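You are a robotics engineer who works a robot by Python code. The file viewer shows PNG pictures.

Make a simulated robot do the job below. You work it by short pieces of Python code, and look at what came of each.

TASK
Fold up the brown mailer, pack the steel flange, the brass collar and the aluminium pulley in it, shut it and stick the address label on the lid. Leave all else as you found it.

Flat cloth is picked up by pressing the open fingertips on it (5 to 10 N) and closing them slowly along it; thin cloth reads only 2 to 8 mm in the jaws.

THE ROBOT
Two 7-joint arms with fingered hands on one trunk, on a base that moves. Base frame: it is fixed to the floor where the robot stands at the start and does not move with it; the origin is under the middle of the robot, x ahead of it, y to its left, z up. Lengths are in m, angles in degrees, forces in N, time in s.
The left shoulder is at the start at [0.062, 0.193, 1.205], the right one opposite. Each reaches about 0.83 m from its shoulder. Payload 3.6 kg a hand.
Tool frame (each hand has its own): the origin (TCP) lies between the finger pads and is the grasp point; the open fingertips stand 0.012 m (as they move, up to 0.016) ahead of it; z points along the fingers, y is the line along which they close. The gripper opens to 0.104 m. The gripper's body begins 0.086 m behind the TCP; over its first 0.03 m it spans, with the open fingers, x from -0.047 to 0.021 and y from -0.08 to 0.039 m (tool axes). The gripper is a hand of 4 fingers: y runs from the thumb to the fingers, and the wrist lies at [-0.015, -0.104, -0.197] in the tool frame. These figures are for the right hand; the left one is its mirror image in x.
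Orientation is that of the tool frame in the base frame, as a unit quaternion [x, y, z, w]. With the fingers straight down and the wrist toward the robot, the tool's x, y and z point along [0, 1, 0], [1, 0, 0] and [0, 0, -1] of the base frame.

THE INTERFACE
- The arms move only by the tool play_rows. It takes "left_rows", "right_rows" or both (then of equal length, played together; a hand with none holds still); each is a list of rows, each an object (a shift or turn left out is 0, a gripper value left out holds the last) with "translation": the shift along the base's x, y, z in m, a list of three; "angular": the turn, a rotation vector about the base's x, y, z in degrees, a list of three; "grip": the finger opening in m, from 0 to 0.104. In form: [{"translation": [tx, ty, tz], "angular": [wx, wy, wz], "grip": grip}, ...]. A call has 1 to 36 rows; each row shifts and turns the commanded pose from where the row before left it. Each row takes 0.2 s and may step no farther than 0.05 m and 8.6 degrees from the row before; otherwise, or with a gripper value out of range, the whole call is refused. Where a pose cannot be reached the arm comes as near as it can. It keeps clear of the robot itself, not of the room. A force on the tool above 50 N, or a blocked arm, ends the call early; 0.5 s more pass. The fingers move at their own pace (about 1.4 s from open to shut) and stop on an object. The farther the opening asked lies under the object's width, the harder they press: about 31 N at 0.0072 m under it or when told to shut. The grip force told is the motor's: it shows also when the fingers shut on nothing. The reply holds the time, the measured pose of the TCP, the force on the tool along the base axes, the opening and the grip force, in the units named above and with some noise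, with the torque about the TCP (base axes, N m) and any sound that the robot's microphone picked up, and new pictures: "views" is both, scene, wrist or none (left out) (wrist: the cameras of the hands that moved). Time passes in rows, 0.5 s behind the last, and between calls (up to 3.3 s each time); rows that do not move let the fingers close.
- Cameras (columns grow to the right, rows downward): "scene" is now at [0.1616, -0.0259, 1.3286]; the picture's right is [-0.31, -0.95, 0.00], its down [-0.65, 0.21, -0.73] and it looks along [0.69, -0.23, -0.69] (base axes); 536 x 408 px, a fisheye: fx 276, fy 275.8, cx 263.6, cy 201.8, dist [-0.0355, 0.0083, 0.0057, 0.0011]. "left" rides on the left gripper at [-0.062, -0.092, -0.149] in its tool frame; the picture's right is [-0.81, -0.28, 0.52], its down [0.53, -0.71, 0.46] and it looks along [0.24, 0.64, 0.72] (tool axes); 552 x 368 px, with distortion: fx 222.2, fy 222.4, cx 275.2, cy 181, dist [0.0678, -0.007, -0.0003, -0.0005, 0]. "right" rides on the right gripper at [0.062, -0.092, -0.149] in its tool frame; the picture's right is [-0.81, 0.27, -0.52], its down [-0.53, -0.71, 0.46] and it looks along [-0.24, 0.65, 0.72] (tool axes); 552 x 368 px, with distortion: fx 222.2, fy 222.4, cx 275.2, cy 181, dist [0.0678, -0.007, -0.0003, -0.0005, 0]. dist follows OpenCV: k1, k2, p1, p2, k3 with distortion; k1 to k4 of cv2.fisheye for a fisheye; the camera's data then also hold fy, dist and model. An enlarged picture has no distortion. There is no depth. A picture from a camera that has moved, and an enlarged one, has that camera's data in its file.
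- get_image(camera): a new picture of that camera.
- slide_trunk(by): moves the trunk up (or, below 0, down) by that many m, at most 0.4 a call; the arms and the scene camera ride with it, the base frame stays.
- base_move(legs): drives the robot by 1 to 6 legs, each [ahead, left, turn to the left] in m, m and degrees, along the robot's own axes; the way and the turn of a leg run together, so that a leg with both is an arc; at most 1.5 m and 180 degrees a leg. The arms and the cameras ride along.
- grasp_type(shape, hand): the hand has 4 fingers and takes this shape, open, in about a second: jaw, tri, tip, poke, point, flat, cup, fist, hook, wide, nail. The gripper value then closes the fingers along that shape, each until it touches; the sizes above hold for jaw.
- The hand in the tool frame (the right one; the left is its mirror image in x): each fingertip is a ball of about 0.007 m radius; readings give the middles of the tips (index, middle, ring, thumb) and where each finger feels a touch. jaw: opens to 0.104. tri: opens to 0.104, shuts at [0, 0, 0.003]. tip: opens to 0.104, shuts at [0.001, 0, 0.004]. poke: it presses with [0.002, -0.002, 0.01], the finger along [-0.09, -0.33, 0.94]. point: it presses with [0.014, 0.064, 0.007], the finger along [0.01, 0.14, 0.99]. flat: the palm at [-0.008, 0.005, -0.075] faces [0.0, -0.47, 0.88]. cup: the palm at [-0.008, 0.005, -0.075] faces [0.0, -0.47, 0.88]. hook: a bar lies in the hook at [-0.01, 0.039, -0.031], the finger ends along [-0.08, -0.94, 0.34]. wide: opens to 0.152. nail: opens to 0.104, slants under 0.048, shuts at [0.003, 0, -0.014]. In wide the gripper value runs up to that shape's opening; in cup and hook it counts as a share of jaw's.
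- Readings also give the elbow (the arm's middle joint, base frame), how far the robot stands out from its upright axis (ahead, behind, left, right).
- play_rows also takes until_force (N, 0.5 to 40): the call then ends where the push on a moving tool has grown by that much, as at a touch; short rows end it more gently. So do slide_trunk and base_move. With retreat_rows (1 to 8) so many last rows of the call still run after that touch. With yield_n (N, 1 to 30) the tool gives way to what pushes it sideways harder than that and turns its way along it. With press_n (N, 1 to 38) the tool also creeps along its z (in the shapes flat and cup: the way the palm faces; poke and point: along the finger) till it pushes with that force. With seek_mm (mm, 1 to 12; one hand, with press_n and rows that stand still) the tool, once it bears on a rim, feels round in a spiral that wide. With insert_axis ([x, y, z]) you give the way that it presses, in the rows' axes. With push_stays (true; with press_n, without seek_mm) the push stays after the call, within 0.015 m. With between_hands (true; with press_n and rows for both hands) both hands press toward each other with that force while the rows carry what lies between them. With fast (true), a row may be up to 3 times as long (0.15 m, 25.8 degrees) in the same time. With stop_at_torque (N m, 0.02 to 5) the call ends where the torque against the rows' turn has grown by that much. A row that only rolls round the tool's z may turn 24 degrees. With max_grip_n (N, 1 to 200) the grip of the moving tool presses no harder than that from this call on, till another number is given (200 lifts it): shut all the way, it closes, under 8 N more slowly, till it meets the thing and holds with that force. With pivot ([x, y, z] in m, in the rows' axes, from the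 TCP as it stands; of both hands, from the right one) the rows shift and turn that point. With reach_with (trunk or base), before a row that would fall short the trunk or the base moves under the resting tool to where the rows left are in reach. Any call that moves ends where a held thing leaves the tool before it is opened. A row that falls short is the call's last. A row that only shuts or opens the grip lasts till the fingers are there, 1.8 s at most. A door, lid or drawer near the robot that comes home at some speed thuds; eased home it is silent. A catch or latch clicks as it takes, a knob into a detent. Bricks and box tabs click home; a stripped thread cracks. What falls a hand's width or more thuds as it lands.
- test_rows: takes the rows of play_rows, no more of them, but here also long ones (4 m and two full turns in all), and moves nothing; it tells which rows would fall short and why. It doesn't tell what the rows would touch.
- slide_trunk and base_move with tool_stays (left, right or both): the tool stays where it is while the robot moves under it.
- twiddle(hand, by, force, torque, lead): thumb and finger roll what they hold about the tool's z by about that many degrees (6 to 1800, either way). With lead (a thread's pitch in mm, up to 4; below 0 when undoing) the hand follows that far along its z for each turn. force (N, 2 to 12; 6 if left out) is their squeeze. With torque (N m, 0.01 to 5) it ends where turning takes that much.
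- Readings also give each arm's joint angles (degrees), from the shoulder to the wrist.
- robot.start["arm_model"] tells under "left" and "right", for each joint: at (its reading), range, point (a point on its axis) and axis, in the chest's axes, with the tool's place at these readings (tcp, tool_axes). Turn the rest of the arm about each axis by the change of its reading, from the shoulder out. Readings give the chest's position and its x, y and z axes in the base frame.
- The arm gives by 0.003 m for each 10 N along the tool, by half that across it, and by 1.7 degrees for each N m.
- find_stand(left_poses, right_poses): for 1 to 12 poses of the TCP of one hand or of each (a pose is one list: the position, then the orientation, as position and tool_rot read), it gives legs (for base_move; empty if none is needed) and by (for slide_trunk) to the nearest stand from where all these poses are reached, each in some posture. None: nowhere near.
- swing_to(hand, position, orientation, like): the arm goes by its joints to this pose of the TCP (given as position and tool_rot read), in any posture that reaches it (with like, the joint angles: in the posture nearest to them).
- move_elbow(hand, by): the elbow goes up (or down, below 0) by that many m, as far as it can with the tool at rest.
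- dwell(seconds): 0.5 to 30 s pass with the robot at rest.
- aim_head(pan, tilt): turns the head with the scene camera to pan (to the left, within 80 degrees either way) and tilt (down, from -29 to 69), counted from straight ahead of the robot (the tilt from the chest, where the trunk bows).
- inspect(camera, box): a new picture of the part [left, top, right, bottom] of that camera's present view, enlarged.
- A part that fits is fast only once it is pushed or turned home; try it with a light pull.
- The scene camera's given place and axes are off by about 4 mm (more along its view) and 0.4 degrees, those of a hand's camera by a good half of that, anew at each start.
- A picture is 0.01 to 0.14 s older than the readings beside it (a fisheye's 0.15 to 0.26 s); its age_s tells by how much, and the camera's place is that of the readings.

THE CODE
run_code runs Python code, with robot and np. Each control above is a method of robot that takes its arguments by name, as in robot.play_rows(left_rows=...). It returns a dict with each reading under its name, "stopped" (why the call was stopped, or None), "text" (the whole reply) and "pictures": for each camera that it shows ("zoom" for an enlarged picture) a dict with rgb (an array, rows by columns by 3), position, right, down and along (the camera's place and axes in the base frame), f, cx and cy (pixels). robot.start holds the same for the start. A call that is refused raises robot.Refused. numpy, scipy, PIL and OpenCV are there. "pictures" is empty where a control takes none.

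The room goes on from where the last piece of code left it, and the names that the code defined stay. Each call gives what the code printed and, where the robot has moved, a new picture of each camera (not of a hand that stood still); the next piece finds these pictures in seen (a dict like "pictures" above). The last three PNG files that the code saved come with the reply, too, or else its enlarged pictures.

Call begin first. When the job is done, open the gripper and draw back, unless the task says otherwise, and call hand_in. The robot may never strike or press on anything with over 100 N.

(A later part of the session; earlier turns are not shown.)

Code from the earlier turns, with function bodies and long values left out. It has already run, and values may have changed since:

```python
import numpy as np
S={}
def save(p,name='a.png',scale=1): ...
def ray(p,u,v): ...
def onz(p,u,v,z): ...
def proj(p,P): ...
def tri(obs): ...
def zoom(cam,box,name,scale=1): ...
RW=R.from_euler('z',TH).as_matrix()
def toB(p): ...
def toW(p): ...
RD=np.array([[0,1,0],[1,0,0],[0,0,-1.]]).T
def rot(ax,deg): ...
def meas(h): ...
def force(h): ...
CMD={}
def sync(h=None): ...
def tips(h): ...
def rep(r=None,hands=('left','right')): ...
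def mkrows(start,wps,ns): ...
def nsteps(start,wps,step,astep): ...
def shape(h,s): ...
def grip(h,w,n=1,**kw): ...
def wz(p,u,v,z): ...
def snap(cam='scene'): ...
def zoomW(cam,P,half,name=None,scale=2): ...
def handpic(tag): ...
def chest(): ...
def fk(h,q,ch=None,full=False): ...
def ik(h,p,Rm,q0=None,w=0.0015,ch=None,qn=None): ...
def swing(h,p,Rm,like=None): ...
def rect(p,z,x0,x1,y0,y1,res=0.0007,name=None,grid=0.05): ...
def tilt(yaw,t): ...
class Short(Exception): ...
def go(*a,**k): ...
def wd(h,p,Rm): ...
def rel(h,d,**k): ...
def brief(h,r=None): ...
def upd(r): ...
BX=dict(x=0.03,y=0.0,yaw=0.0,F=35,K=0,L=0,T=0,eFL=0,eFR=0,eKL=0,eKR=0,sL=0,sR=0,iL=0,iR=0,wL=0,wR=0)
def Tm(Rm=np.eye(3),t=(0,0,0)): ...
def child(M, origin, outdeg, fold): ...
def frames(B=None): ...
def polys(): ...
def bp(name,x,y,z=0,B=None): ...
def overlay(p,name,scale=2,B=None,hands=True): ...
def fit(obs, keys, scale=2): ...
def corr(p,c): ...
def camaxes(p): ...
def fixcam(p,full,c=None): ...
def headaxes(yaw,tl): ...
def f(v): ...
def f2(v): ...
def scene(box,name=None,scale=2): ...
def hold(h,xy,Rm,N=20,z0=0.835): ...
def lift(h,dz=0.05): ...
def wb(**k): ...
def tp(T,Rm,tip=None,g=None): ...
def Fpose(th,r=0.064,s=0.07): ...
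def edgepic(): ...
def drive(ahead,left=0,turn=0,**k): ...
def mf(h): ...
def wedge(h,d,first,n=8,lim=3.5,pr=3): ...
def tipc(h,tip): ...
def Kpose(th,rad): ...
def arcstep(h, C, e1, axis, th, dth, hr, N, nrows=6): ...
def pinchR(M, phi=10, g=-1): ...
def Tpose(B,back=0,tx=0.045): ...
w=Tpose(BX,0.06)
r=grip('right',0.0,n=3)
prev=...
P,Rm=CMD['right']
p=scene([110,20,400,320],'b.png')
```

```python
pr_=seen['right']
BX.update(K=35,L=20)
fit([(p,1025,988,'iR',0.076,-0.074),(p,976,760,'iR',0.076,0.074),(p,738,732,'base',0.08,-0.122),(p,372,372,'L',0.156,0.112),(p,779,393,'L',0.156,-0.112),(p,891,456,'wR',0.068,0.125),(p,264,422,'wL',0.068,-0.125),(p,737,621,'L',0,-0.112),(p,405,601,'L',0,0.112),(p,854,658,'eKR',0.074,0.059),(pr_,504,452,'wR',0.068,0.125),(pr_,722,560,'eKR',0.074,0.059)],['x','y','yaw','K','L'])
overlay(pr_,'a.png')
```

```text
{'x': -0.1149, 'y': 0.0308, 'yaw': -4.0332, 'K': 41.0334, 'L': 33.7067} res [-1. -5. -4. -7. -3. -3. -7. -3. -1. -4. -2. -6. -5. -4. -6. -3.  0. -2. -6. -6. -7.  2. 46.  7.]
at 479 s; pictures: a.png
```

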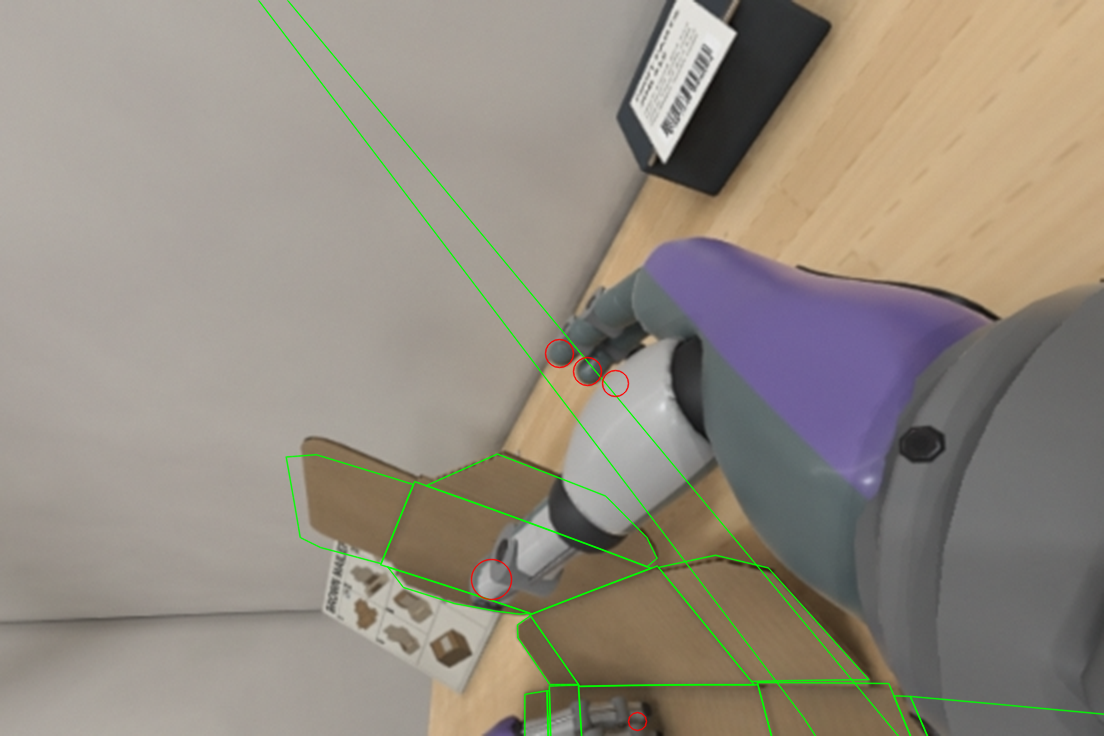

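```python
fit([(p,1025,988,'iR',0.076,-0.074),(p,976,760,'iR',0.076,0.074),(p,738,732,'base',0.08,-0.122),(p,372,372,'L',0.156,0.112),(p,779,393,'L',0.156,-0.112),(p,891,456,'wR',0.068,0.125),(p,264,422,'wL',0.068,-0.125),(p,737,621,'L',0,-0.112),(p,405,601,'L',0,0.112),(p,854,658,'eKR',0.074,0.059),(pr_,504,452,'wR',0.068,0.125),(pr_,722,560,'eKR',0.05,0.072),(pr_,428,478,'L',0.156,-0.112)],['x','y','yaw','K','L'])
overlay(pr_,'a.png')
def Lpose(B,back=0,lx=0.05,dh=0,ly=-0.118):
    M=frames(B)['L']@Tm(rot('y',-dh)); Rm=pinchR(M,phi=0); return (bp('L',lx,ly,-0.0015,B)-back*Rm[:,2],Rm)
q=S['right_joint angles']
for K,L in [(40,30),(70,0),(100,-30),(130,-30)]:
    w=Lpose(wb(K=K,L=L)); q,e,a=ik('right',*w,q0=q); print(K,w[0],q.round(),round(e,4),round(a,1),round(wd('right',*w),3),fk('right',q,full=True)[2][[3,5]].round(3).tolist())
```

```text
{'x': -0.1183, 'y': 0.0297, 'yaw': -4.2657, 'K': 38.4396, 'L': 35.0785} res [ 2.  3. -0. -1. -0.  3. -0.  0.  1.  0. -1. -2.  2. -1. -4.  2.  4.  1. -4. -1.  1. -1.  0. -2. -6. -0.]
40 [ 0.03   -0.0997  0.8985] [ 72.  68. -80. 111.  50.  13. 116.] 0.0 0.0 0.388 [[-0.277, -0.461, 1.055], [-0.088, -0.289, 0.92]]
70 [-0.0026 -0.0973  0.9213] [ 63.  73. -71. 120.  60.  10. 105.] 0.0 0.0 0.35 [[-0.305, -0.473, 1.065], [-0.12, -0.286, 0.943]]
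100 [-0.0422 -0.0943  0.9248] [ 55.  78. -67. 128.  75.  12.  86.] 0.0 0.0 0.318 [[-0.327, -0.481, 1.076], [-0.16, -0.283, 0.946]]
130 [-0.1038 -0.0897  0.911 ] [ 43.  75. -72. 124.  58.  40.  65.] 0.0 0.0 0.334 [[-0.342, -0.476, 1.051], [-0.219, -0.279, 0.878]]
at 479 s; pictures: a.png
```

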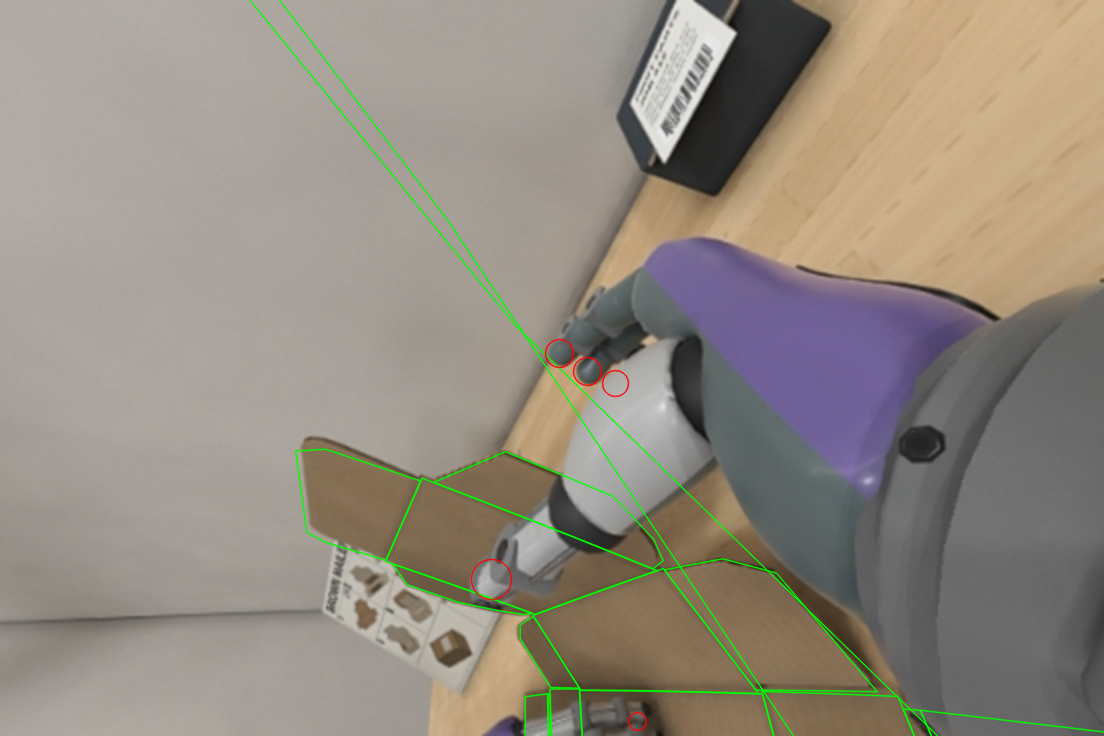

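```python
BX['T']=-5
lift('left',0.02)
RL=rot('z',-87)@RD
c=bp('base',-0.028,0.03)
hold('left',c[:2],RL,N=27)
grip('right',0.06)
w=Lpose(BX,0.09,lx=0.055)
go(right=[w],quiet=True)
go(right=Lpose(BX,0,lx=0.055),step=0.015)
r=grip('right',0.0,max_grip_n=200); r=grip('right',0.0,n=3); rep(r,['right'])
p=scene([110,20,400,320]); overlay(p,'a.png')
```

```text
resync left [-0.0017  0.0018 -0.0105]
STOPPED: stopped in row 9 (left hand): the force on the tool changed by as much as was asked; the commanded pose now lies on the row's line, as far along as the tool got
  | left_touch: [-, [0.0097, 0.0617, 0.0112], -, -]
  | stopped in row 9 (left hand): the force on the tool changed by as much as was asked; the commanded pose now lies on the row's line, as far along as the tool got
left p [-0.1435  0.0619  0.8148] err [0. 0. 0.] 0.0° F [-0.1 -0.   1.1] w 0.1034 0.0 q [ 42  37 -34 135  61 -84 -28]
left tips [[-0.1468, 0.0015, 0.8125], [-0.147, 0.1193, 0.8098]] F [-1.   3.2 21. ] touch [None, [0.0076, 0.0614, 0.0118], None, [0.0002, -0.0595, 0.0065]]
  | left_still pressing with: 27
  | left_touch: [-, [0.0079, 0.0627, 0.0108], -, [-0.0022, -0.0639, 0.0072]]
right p [ 0.0297 -0.0987  0.9033] err [-0.1  1.   0.6] 0.6° F [ 0.3  0.8 -0.2] w 0.0602 0.1 q [ 73  68 -81 111  53  16 110]
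  | left_mean force: [1.44, 6.54, 27.89]
  | left_still pressing with: 27
  | left_touch: [-, [0.0079, 0.0622, 0.0107], -, [-0.0029, -0.0648, 0.0072]]
  | right_mean force: [0.48, 0.95, 0.11]
  | right_touch: [[0.0068, 0.0001, 0.0032], [-0.01, -0.0005, 0.0029], [-0.0253, -0.0015, 0.0005], [0.0016, -0.0028, 0.0034]]
right p [ 0.0303 -0.0989  0.9039] err [0.5 0.7 1.2] 0.6° F [-0.6  1.2 -0.6] w 0.0 30.8 q [ 73  68 -81 111  53  16 110]
at 499 s; pictures: scene, right, left, a.png
```

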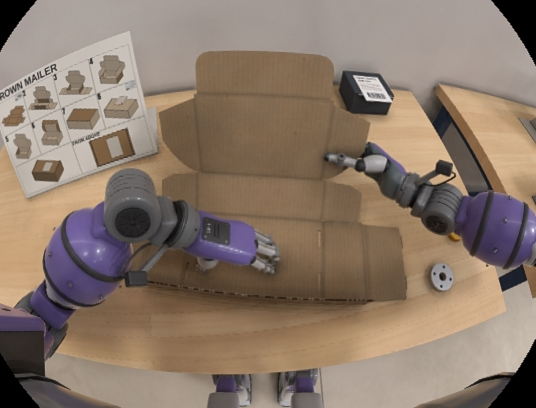

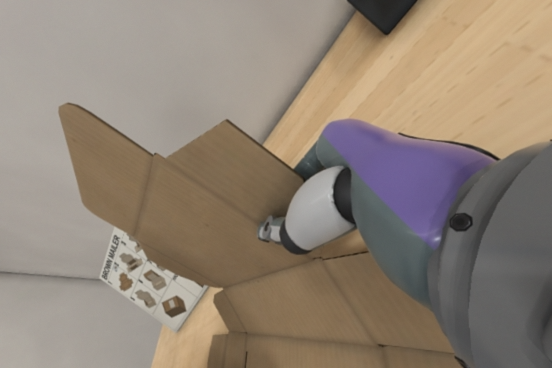

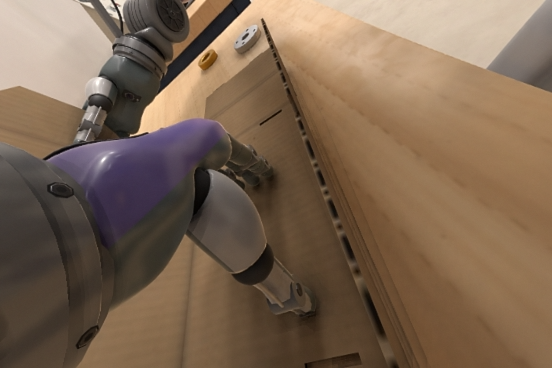

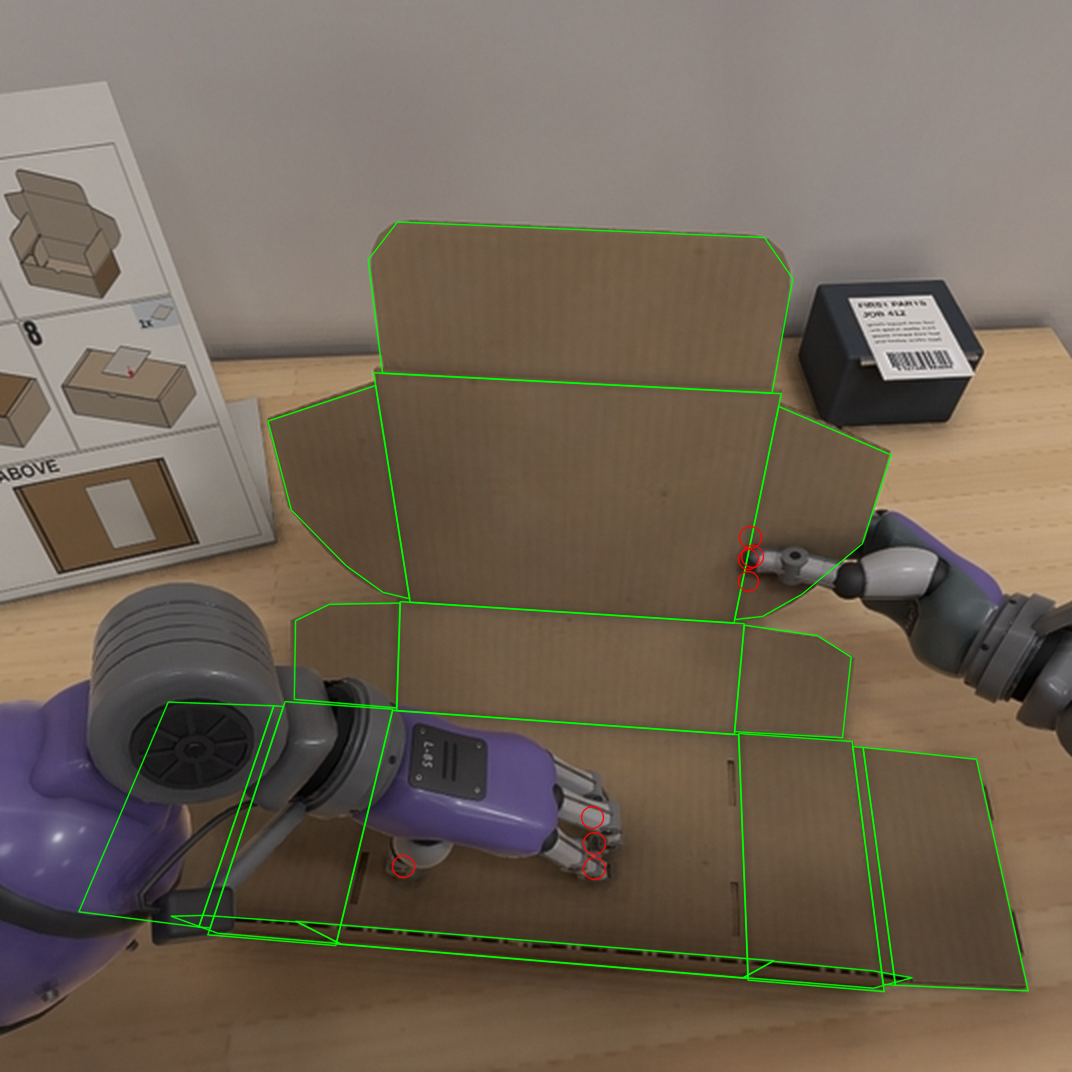

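```python
prev=np.array([BX['K'],BX['L'],0])
def KL(K,L,dh,n=4):
    global prev
    wps=[Lpose(wb(K=k,L=l),lx=0.055,dh=d) for k,l,d in np.linspace(prev,[K,L,dh],n+1)[1:]]; prev=np.array([K,L,dh])
    go(right=wps,hold=2,quiet=True); M=frames(wb(K=K,L=L))['K']; F=M[:3,:3].T@mf('right')
    print(K,L,'F in wall axes',F.round(1),'tq',(RW.T@np.array(S['right_torque'])).round(2),'left',mf('left').round(1)); return F
for K,L,dh in [(52,20,-4),(66,5,-6),(80,-10,-6),(92,-22,-6),(102,-30,-6)]:
    F=KL(K,L,dh)
    if np.linalg.norm(F)>16: break
p=scene([110,20,400,320]); overlay(p,'a.png',B=wb(K=K,L=L))
overlay(snap('right'),'b.png',B=wb(K=K,L=L))
```

```text
52 20 F in wall axes [-2.3  0.4 -2.3] tq [-0.01 -0.22 -0.02] left [-1.9  6.1 27.5]
66 5 F in wall axes [-7.2  0.9 -3.5] tq [-0.04 -0.27  0.02] left [-2.3  6.6 28.1]
80 -10 F in wall axes [-8.4 -0.7 -3.5] tq [-0.11 -0.36  0.03] left [-2.3  5.4 26.4]
92 -22 F in wall axes [-7.3 -1.  -4. ] tq [-0.06 -0.43 -0.03] left [-2.9  4.3 26.1]
102 -30 F in wall axes [-6.5 -1.3 -3.1] tq [-0.08 -0.43 -0.03] left [-2.8  3.7 26.7]
at 512 s; pictures: scene, right, a.png, b.png
```

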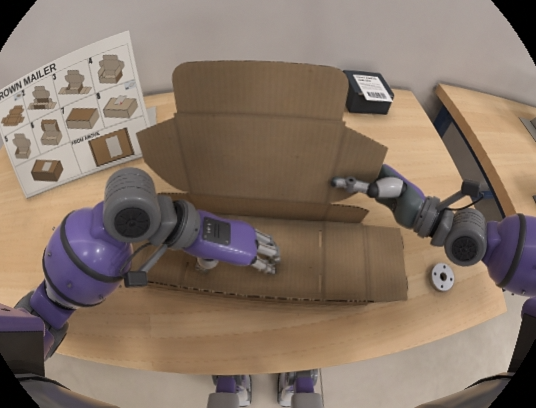

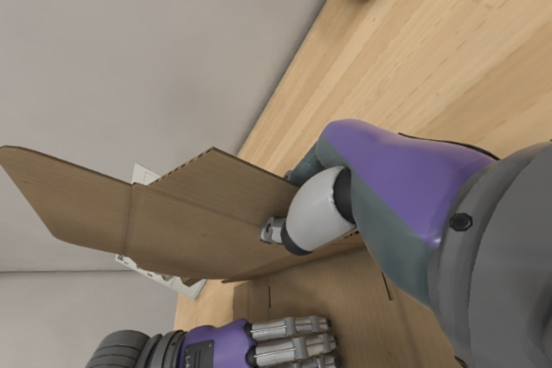

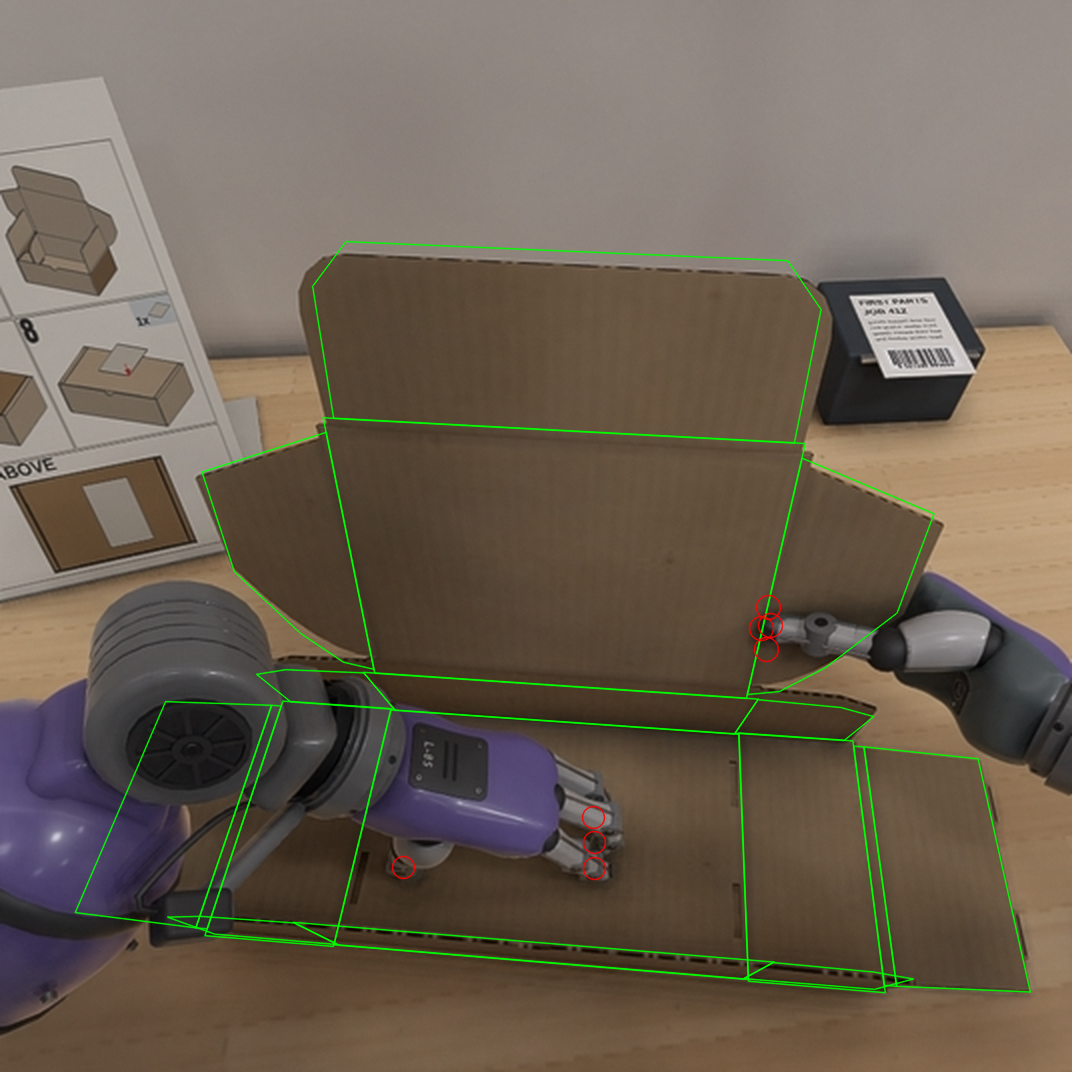

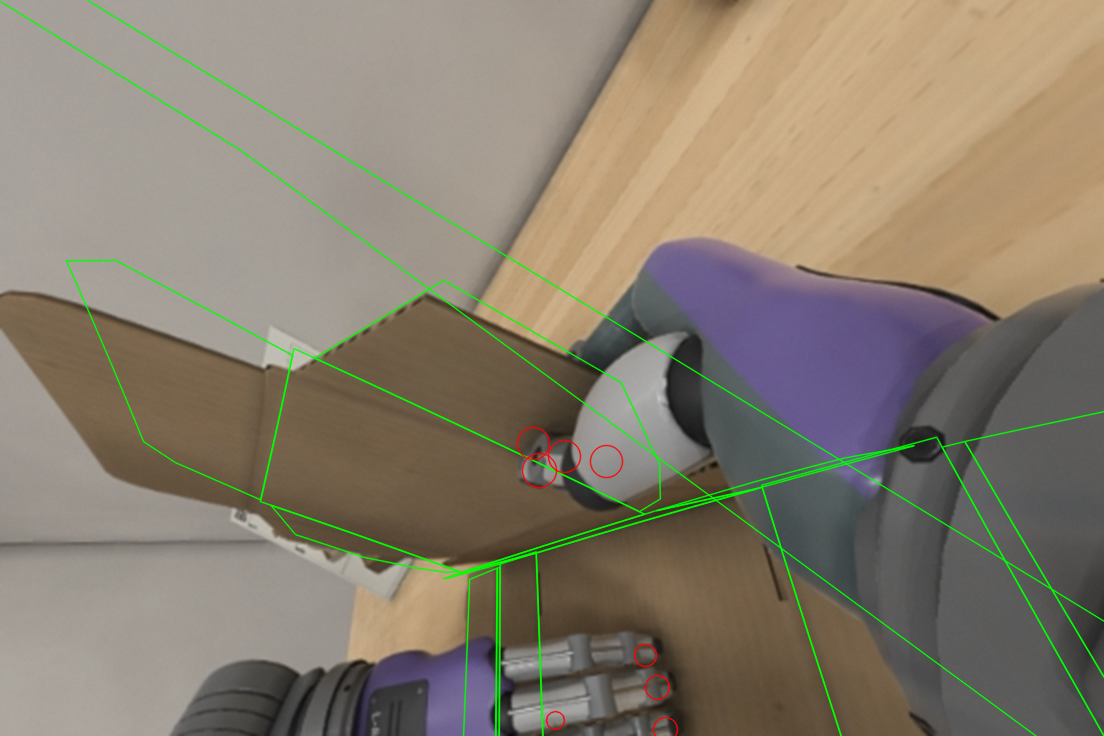

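```python
for K,L,dh in [(112,-43,-6),(121,-54,-6),(130,-62,-6)]:
    F=KL(K,L,dh)
    if np.linalg.norm(F)>16 or abs((RW.T@np.array(S['right_torque']))[1])>0.8: break
p=scene([110,20,400,320],'a.png')
pr_=snap('right'); save(pr_,'b.png',2)
```

```text
112 -43 F in wall axes [-2.9 -3.  -4. ] tq [ 0.01 -0.42 -0.02] left [-1.3  3.4 26.3]
121 -54 F in wall axes [ 1.7 -4.6 -6. ] tq [ 0.03 -0.37 -0.03] left [-1.7  3.3 25.6]
130 -62 F in wall axes [ 2.2 -3.7 -5.7] tq [ 0.03 -0.26 -0.01] left [-1.9  3.7 26.5]
at 522 s; pictures: scene, right, a.png, b.png
```

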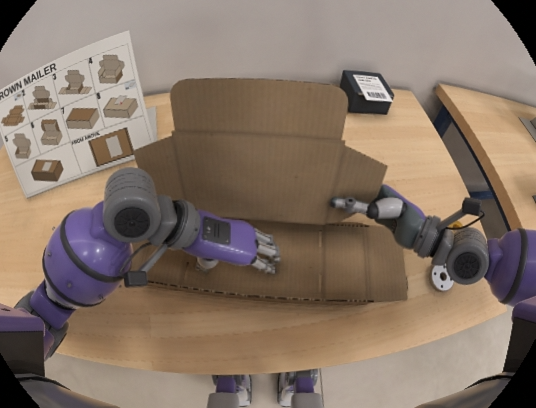

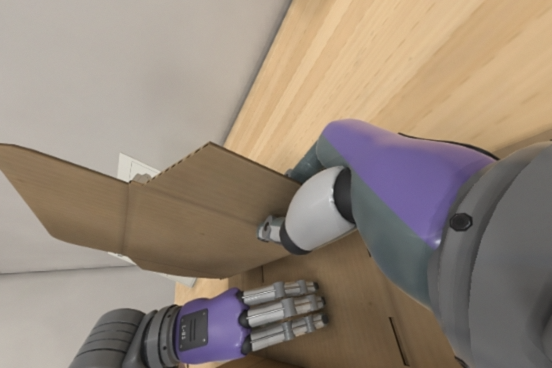

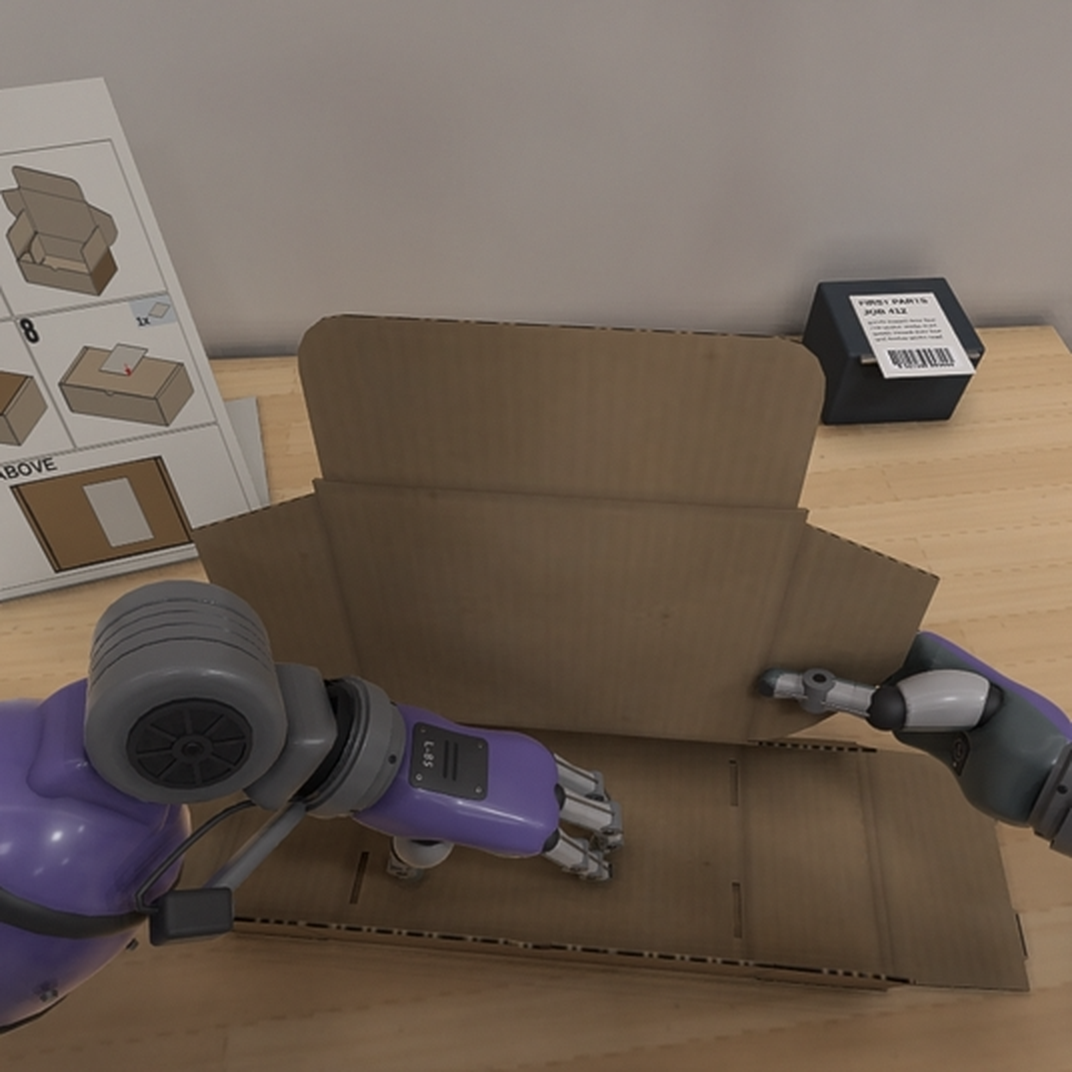

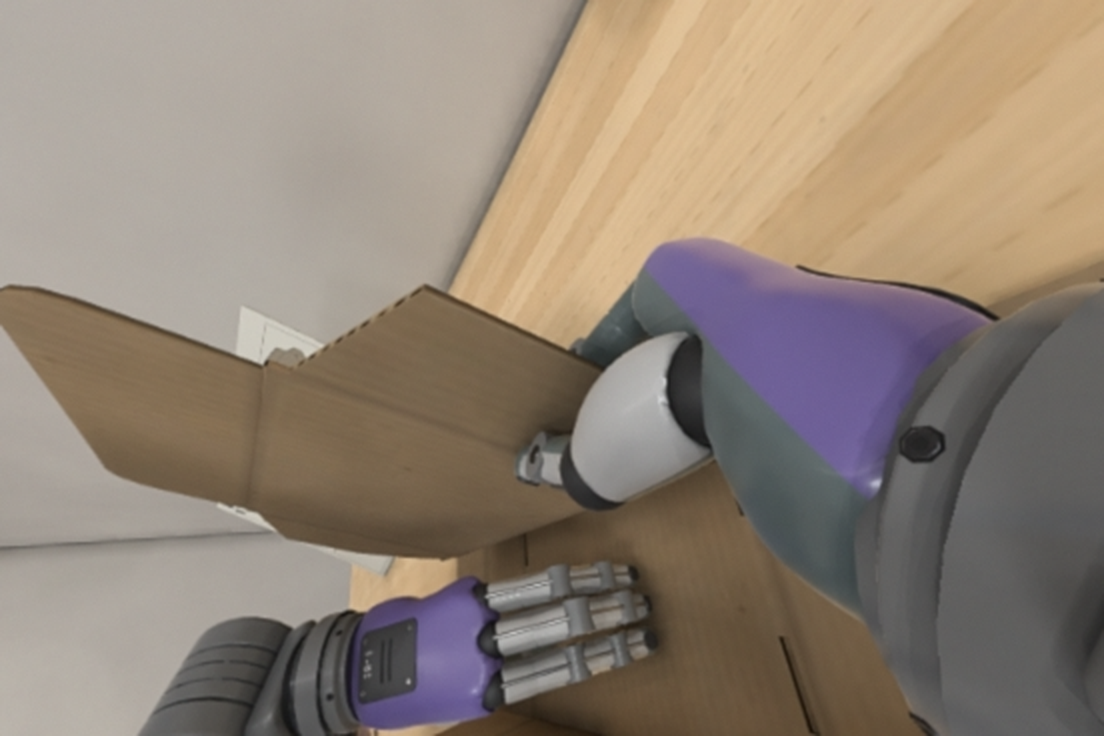

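```python
BX.update(K=122,L=-48)
fit([(p,1029,990,'iR',0.076,-0.074),(p,315,479,'L',0.156,0.112),(p,807,510,'L',0.156,-0.112),(p,939,578,'wR',0.068,0.125),(p,750,742,'L',0,-0.112),(pr_,426,286,'wR',0.068,0.125),(pr_,264,364,'L',0.156,-0.112)],['K','L'])
for K,L,dh in [(118,-48,-3),(106,-36,0),(96,-26,0)]:
    F=KL(K,L,dh)
grip('right',0.07,n=2)
P,Rm=CMD['right']
go(right=(P-0.10*Rm[:,2]+[0,0,0.01],Rm),quiet=True)
p=scene([110,20,400,320],'a.png')
pr_=snap('right'); save(pr_,'b.png',2)
```

```text
{'K': 122.8192, 'L': -48.6405} res [ 0.  1. -4. -0. -2. -3. -3. -4. -6.  2. -3.  3.  3.  1.]
118 -48 F in wall axes [-2.7 -1.3 -2.2] tq [ 0.01 -0.21 -0.04] left [-1.1  2.1 26. ]
106 -36 F in wall axes [-3.9 -1.9  0.6] tq [ 0.03 -0.08 -0.07] left [-1.7  3.5 26.7]
96 -26 F in wall axes [-8.3 -0.9  0.7] tq [-0.08 -0.12 -0.03] left [-0.7  2.6 26.2]
at 536 s; pictures: scene, right, a.png, b.png
```

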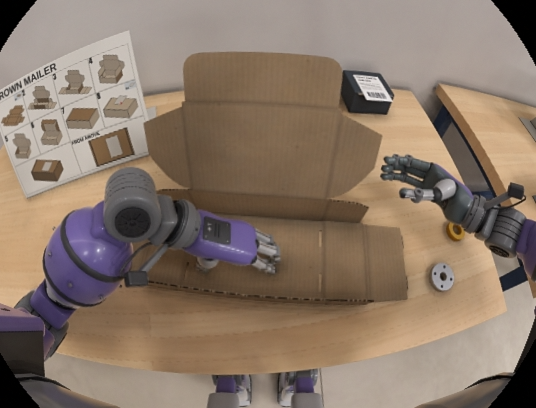

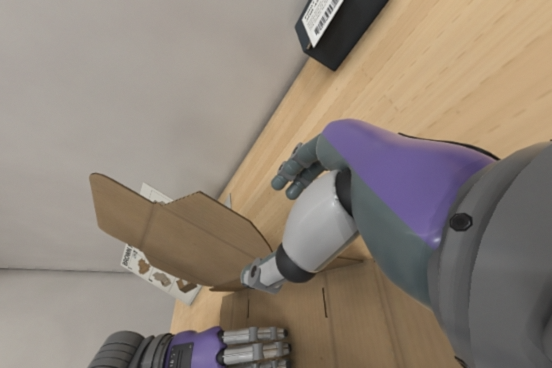

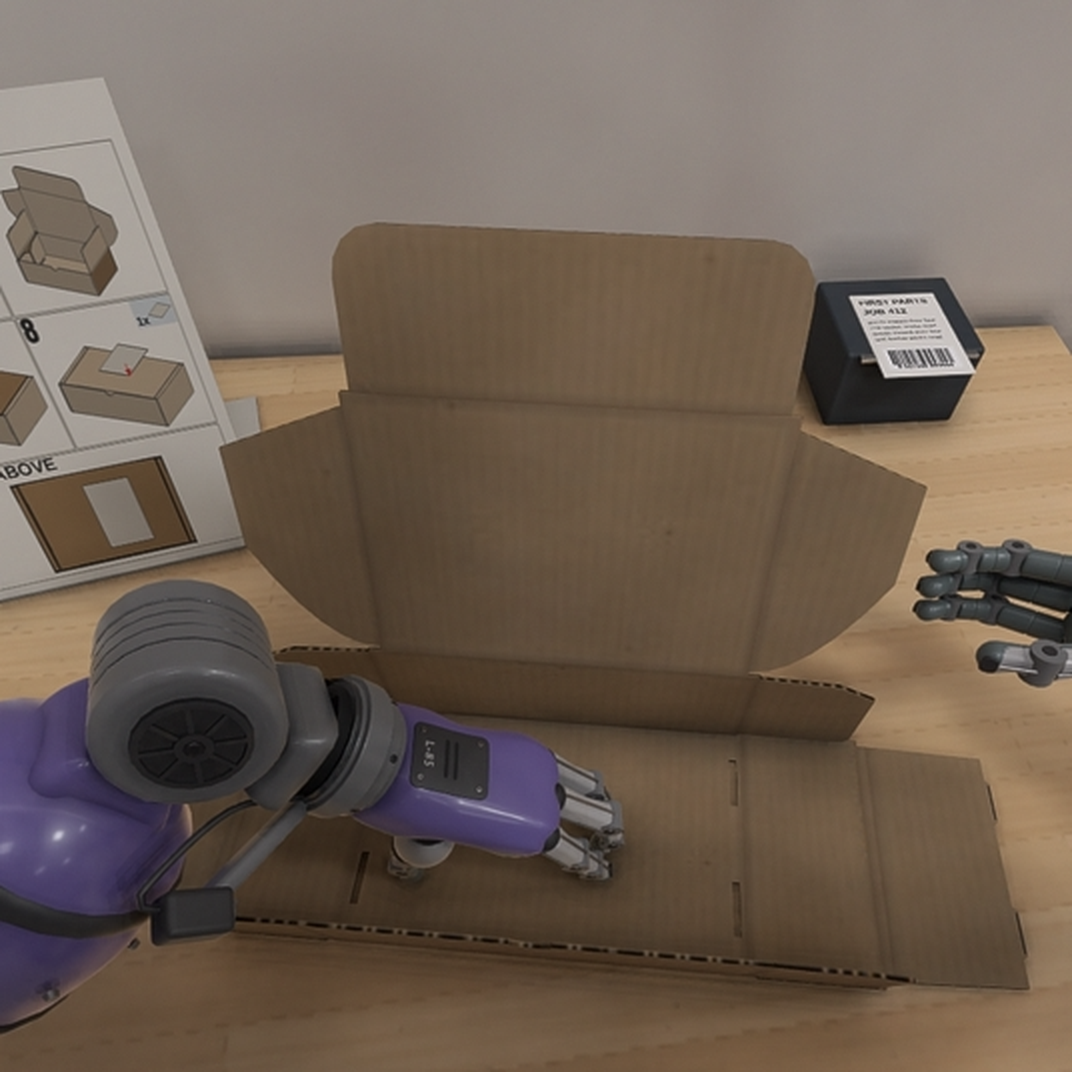

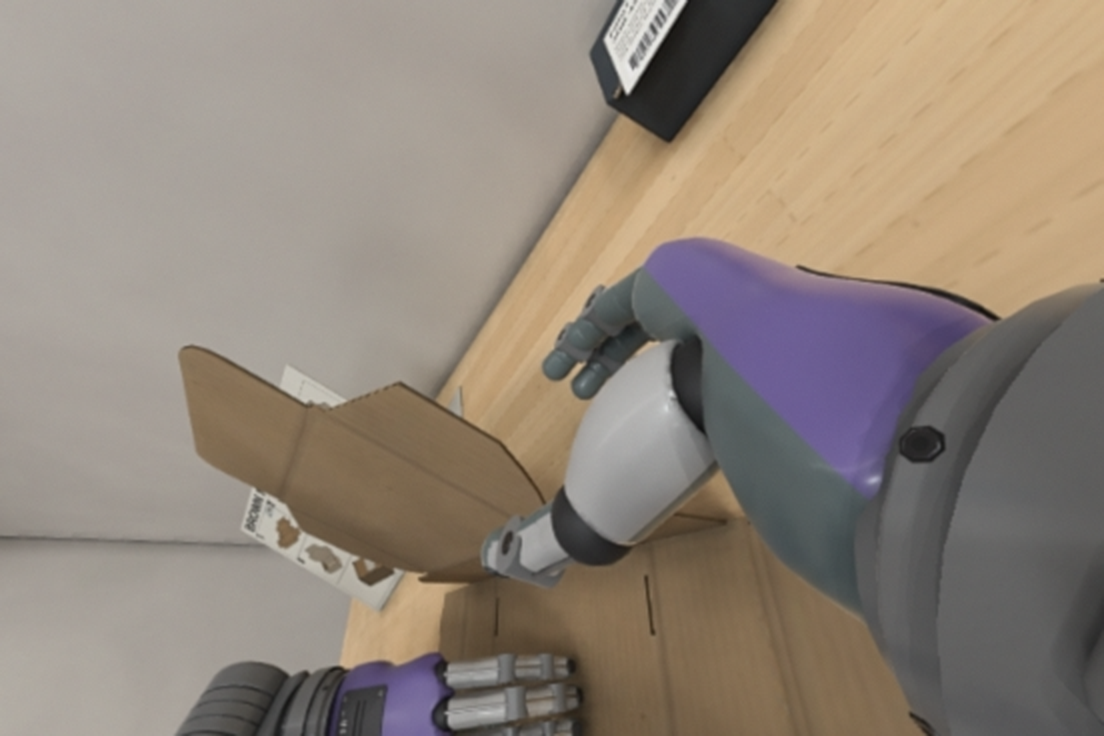

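```python
BX.update(K=86,L=-18)
fit([(p,1029,989,'iR',0.076,-0.074),(p,980,759,'iR',0.076,0.074),(p,743,733,'base',0.08,-0.122),(p,341,391,'L',0.156,0.112),(p,925,486,'wR',0.068,0.125),(p,220,447,'wL',0.068,-0.125),(p,750,672,'L',0,-0.112),(p,378,645,'L',0,0.112),(p,874,697,'eKR',0.074,0.059),(pr_,400,381,'wR',0.068,0.125),(pr_,502,441,'wR',0.068,0.067),(pr_,309,404,'L',0.156,-0.112)],['x','y','yaw','K','L'])
overlay(p,'a.png'); overlay(snap('left'),'b.png')
```

```text
{'x': -0.1189, 'y': 0.0277, 'yaw': -3.9792, 'K': 89.2877, 'L': -20.1689} res [ 4.  1. -1. -2. -2.  1. -2. -4.  3. -6. -1. -4. -2.  0.  4.  4. -0. -1. -3.  1.  3.  5.  3.  1.]
at 538 s; pictures: a.png, b.png
```

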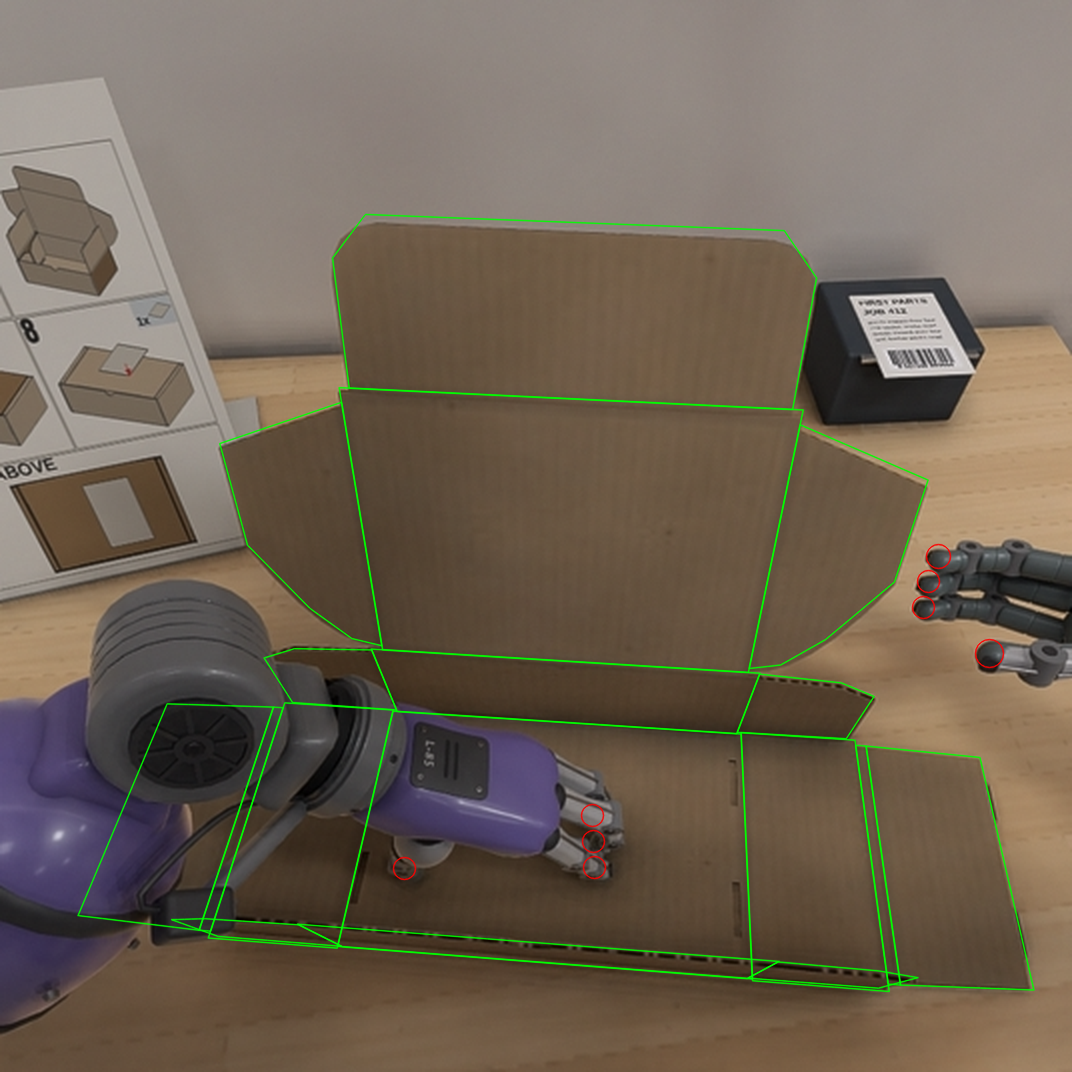

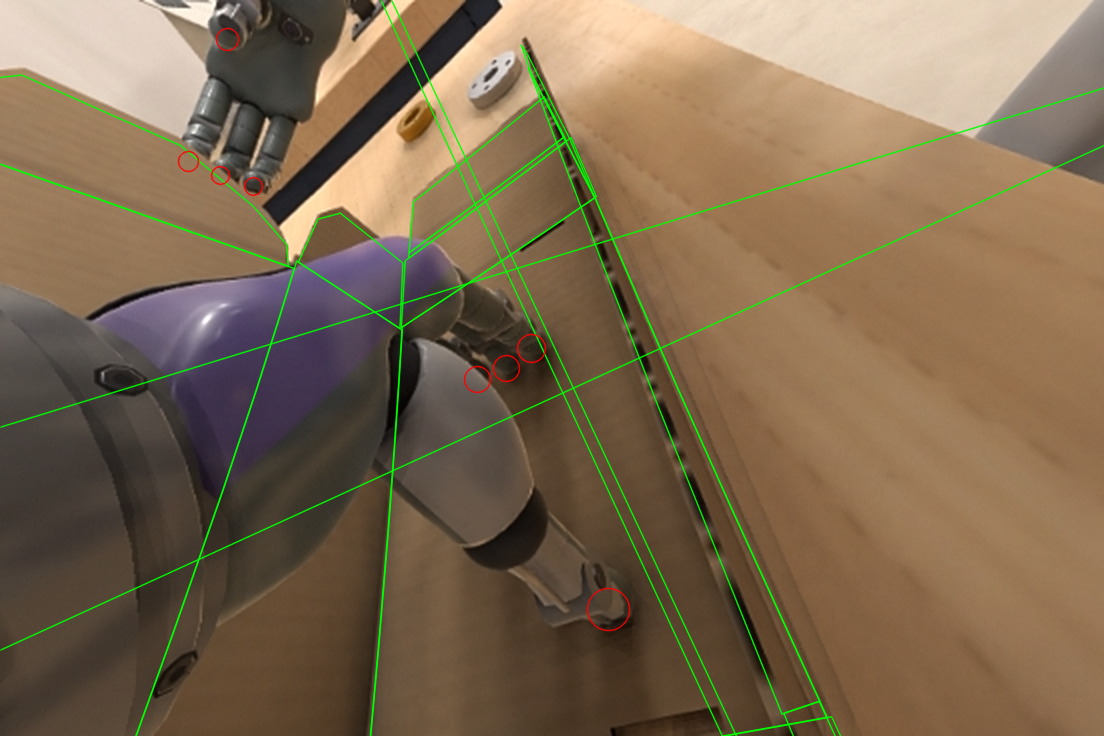

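```python
P,Rm=CMD['right']
go(right=(P+[0.03,-0.06,0.03],Rm),quiet=True)
drive(-0.10,0,0,tool_stays='both')
r=upd(robot.slide_trunk(by=0.05,tool_stays='both')); sync(); rep(r)
shape('right','point')
PT=np.array(S['right_fingertips'][0])
def earpose(h,name,ang,yaw,tl=25,r=0.056,z=0.036,off=-0.010,B=None):
    B=dict(B or BX);B[name]=ang
    sg={'eFL':1,'eFR':-1,'eKL':-1,'eKR':1}[name]
    return tp(bp(name,r,sg*z,off,B),tilt(yaw,tl),PTS[h])
PTS={'right':PT}
q=S['right_joint angles']
for a in (0,60,120):
    w=earpose('right','eKR',a,90); q,e,an=ik('right',*w,q0=q); print(w[0],q.round(),round(e,4),round(wd('right',*w),3))
for a in (0,60,120):
    w=earpose('right','eFR',a,60); q,e,an=ik('right',*w,q0=q); print(w[0],q.round(),round(e,4),round(wd('right',*w),3))
w=earpose('right','eKR',0,92,off=-0.02)
go(right=[(w[0]+[0,-0.07,0.04],w[1])])
go(right=[(w[0]+[0,-0.05,0.0],w[1]),w],step=0.02); brief('right')
p=scene([200,100,440,300]); overlay(p,'a.png')
```

```text
None robot at [-0.5508  0.0115] 0.10000000000000142
  | left_still pressing with: 27
  | left_touch: [-, [0.0083, 0.062, 0.0112], -, [-0.0051, -0.0646, 0.0079]]
left p [-0.1429  0.0598  0.8115] err [0. 0. 0.] 0.0° F [-1.   2.3 27.1] w 0.0943 0.1 q [ 48  30 -37 106  66 -77 -46]
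right p [-0.0127 -0.2546  0.97  ] err [0. 0. 0.] 0.0° F [-0.5  0.3 -0.6] w 0.0695 0.1 q [ 82  71 -87  81  11  40 164]
right point [[0.0147, 0.0669, -0.0024], [-0.0091, -0.0081, -0.0519], [-0.0253, -0.0109, -0.0551], [0.019, 0.0332, -0.0276]] None
[-0.0262 -0.2127  0.8079] [ 87.  41. -91.  40. -24.  77.  64.] 0.0 0.584
[-0.0782 -0.1897  0.8086] [ 85.  53. -92.  67. -25.  63.  68.] 0.0 0.533
[-0.0843 -0.1332  0.8087] [ 85.  51. -93.  75. -27.  53.  72.] 0.0 0.511
[-0.2404 -0.1994  0.8073] [ 63.  86. -94. 118.  20.  19.  25.] 0.0 0.361
[-0.1859 -0.1838  0.811 ] [ 75.  79. -99. 113.  11.  16.  40.] 0.0 0.381
[-0.172  -0.1286  0.8117] [ 73.  72. -95. 116.  13.   6.  39.] 0.0 0.369
  | left_still pressing with: 27
  | left_touch: [-, [0.0083, 0.0625, 0.0121], -, [-0.0052, -0.063, 0.0083]]
  | right hand out of reach, approached as far as the arm can: row 10 (row 10: the arm is stretched; short by 0.007 m and 6.0 degrees)
right p [-0.0159 -0.2676  0.9091] err [-1.7 15.3 61.3] 61.7° F [ 0.   0.8 -0.6] w 0.096 0.1 q [ 86  37 -88  13  -4  96 114]
resync right [-0.0017  0.0153  0.0613]
['right hand out of reach, approached as far as the arm can: row 10 (row 10: the arm is stretched; short by 0.007 m and 6.0 degrees)']
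Traceback (most recent call last):
  File "code59", line 19, in <module>
    go(right=[(w[0]+[0,-0.07,0.04],w[1])])
    ~~^^^^^^^^^^^^^^^^^^^^^^^^^^^^^^^^^^^^
  File "code14", line 9, in go
    print([l for l in r['text'].split('\n') if 'out of reach' in l]); raise Short()
                                                                      ^^^^^^^^^^^^^
Short
at 553 s; pictures: scene, right
```

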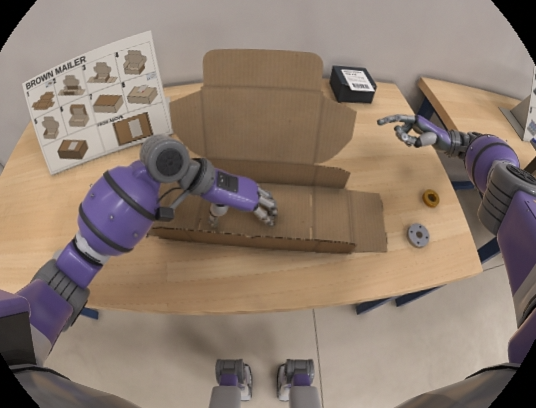

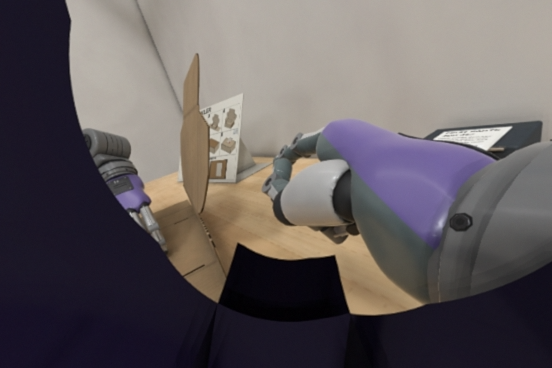

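```python
rel('right',[-0.05,0.0,0.08],quiet=True)
drive(0.06,-0.03,0,tool_stays='both')
w=earpose('right','eKR',0,92,off=-0.02)
w0=(w[0]+[-0.02,-0.06,0.10],w[1])
q,e,an=ik('right',*w0,q0=[40,40,0,90,80,-80,-70]); print(q.round(),e)
for a in (0,60,120):
    w1=earpose('right','eKR',a,90); q1,e,an=ik('right',*w1,q0=q); print(w1[0],q1.round(),round(e,4),round(wd('right',*w1),3))
swing('right',*w0,like=q)
```

```text
None robot at [-0.4908 -0.0205] 0.1999999999999993
[  51.   37.   -2.   76.   99. -104.  -81.] 6.774021966879343e-06
[-0.0262 -0.2127  0.8079] [ 47.  29.  -7.  69.  91. -94. -91.] 0.0 0.527
[-0.0782 -0.1897  0.8086] [ 35.  29.  -4.  86.  92. -91. -84.] 0.0 0.478
[-0.0843 -0.1332  0.8087] [ 34.  25.  -8.  92.  87. -87. -79.] 0.0 0.458
  | left_still pressing with: 27
  | left_touch: [-, [0.0081, 0.0625, 0.0104], -, [-0.0041, -0.0638, 0.008]]
right p [-0.0333 -0.2733  0.9079] err [ 0.8 -0.5  0.1] 0.1° F [0.  0.  0.1] w 0.096 0.0 q [  51   37   -1   76   99 -104  -82]
at 565 s; pictures: scene, right
```

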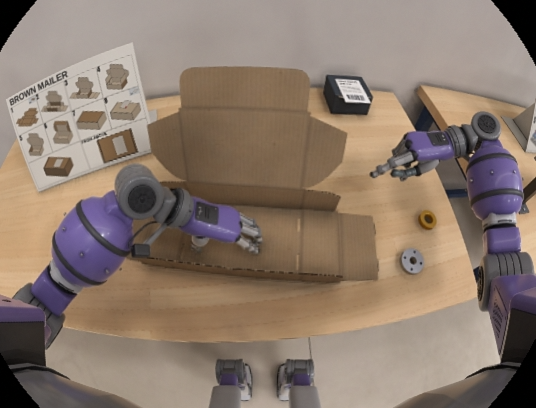

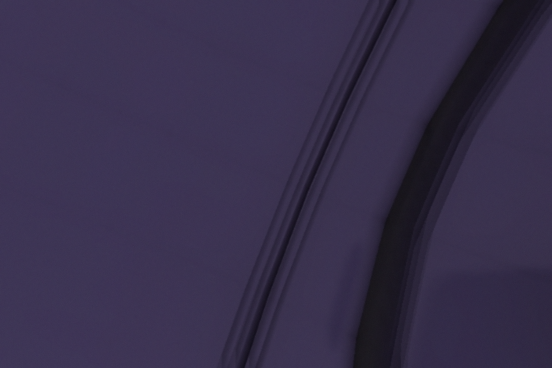

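```python
def yK(a): return np.interp(a,[0,40,120],[76,66,62])
w=earpose('right','eKR',0,yK(0),off=-0.022)
go(right=[(w[0]+[0,-0.05,0.05],w[1]),(w[0]+[0,-0.04,0.0],w[1]),w],step=0.02); brief('right')
for a0,a1 in [(-12,30),(30,75),(75,120)]:
    go(right=[earpose('right','eKR',a,yK(a)) for a in np.linspace(a0,a1,7)[1:]],hold=2,quiet=True); print(a1); brief('right')
pa=scene([220,130,400,290])
go(right=[earpose('right','eKR',a,62) for a in (105,90,75,60)],quiet=True)
pb=scene([220,130,400,290])
overlay(pa,'a.png',B=wb(eKR=120)); overlay(pb,'b.png',B=wb(eKR=82))
```

```text
| left_still pressing with: 27
  | left_touch: [-, [0.0083, 0.0624, 0.0106], -, [-0.0047, -0.0641, 0.008]]
right p [-0.0302 -0.2162  0.8066] err [-1.2 -0.9 -1.2] 0.3° F [-0.   0.7  0.2] w 0.096 0.0 q [ 37  31  -3  82  92 -81 -81]
right tips [[-0.0291, -0.1585, 0.8327], [-0.0437, -0.1953, 0.8438]] F [-0.   0.7  0.2] touch None
30
right tips [[-0.0689, -0.1545, 0.8357], [-0.0885, -0.1889, 0.8466]] F [ 0.7  0.  -0.5] touch [[0.0191, 0.0633, 0.0003], None, None, None]
75
right tips [[-0.1, -0.1208, 0.8346], [-0.1215, -0.1548, 0.8457]] F [ 0.6 -0.7  0.1] touch [[0.0186, 0.0678, 0.0045], None, None, None]
120
right tips [[-0.1001, -0.0775, 0.8345], [-0.1218, -0.1101, 0.8453]] F [-0.3 -0.7 -0.1] touch [[0.0107, 0.068, 0.0049], None, None, None]
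at 580 s; pictures: scene, right, a.png, b.png
```

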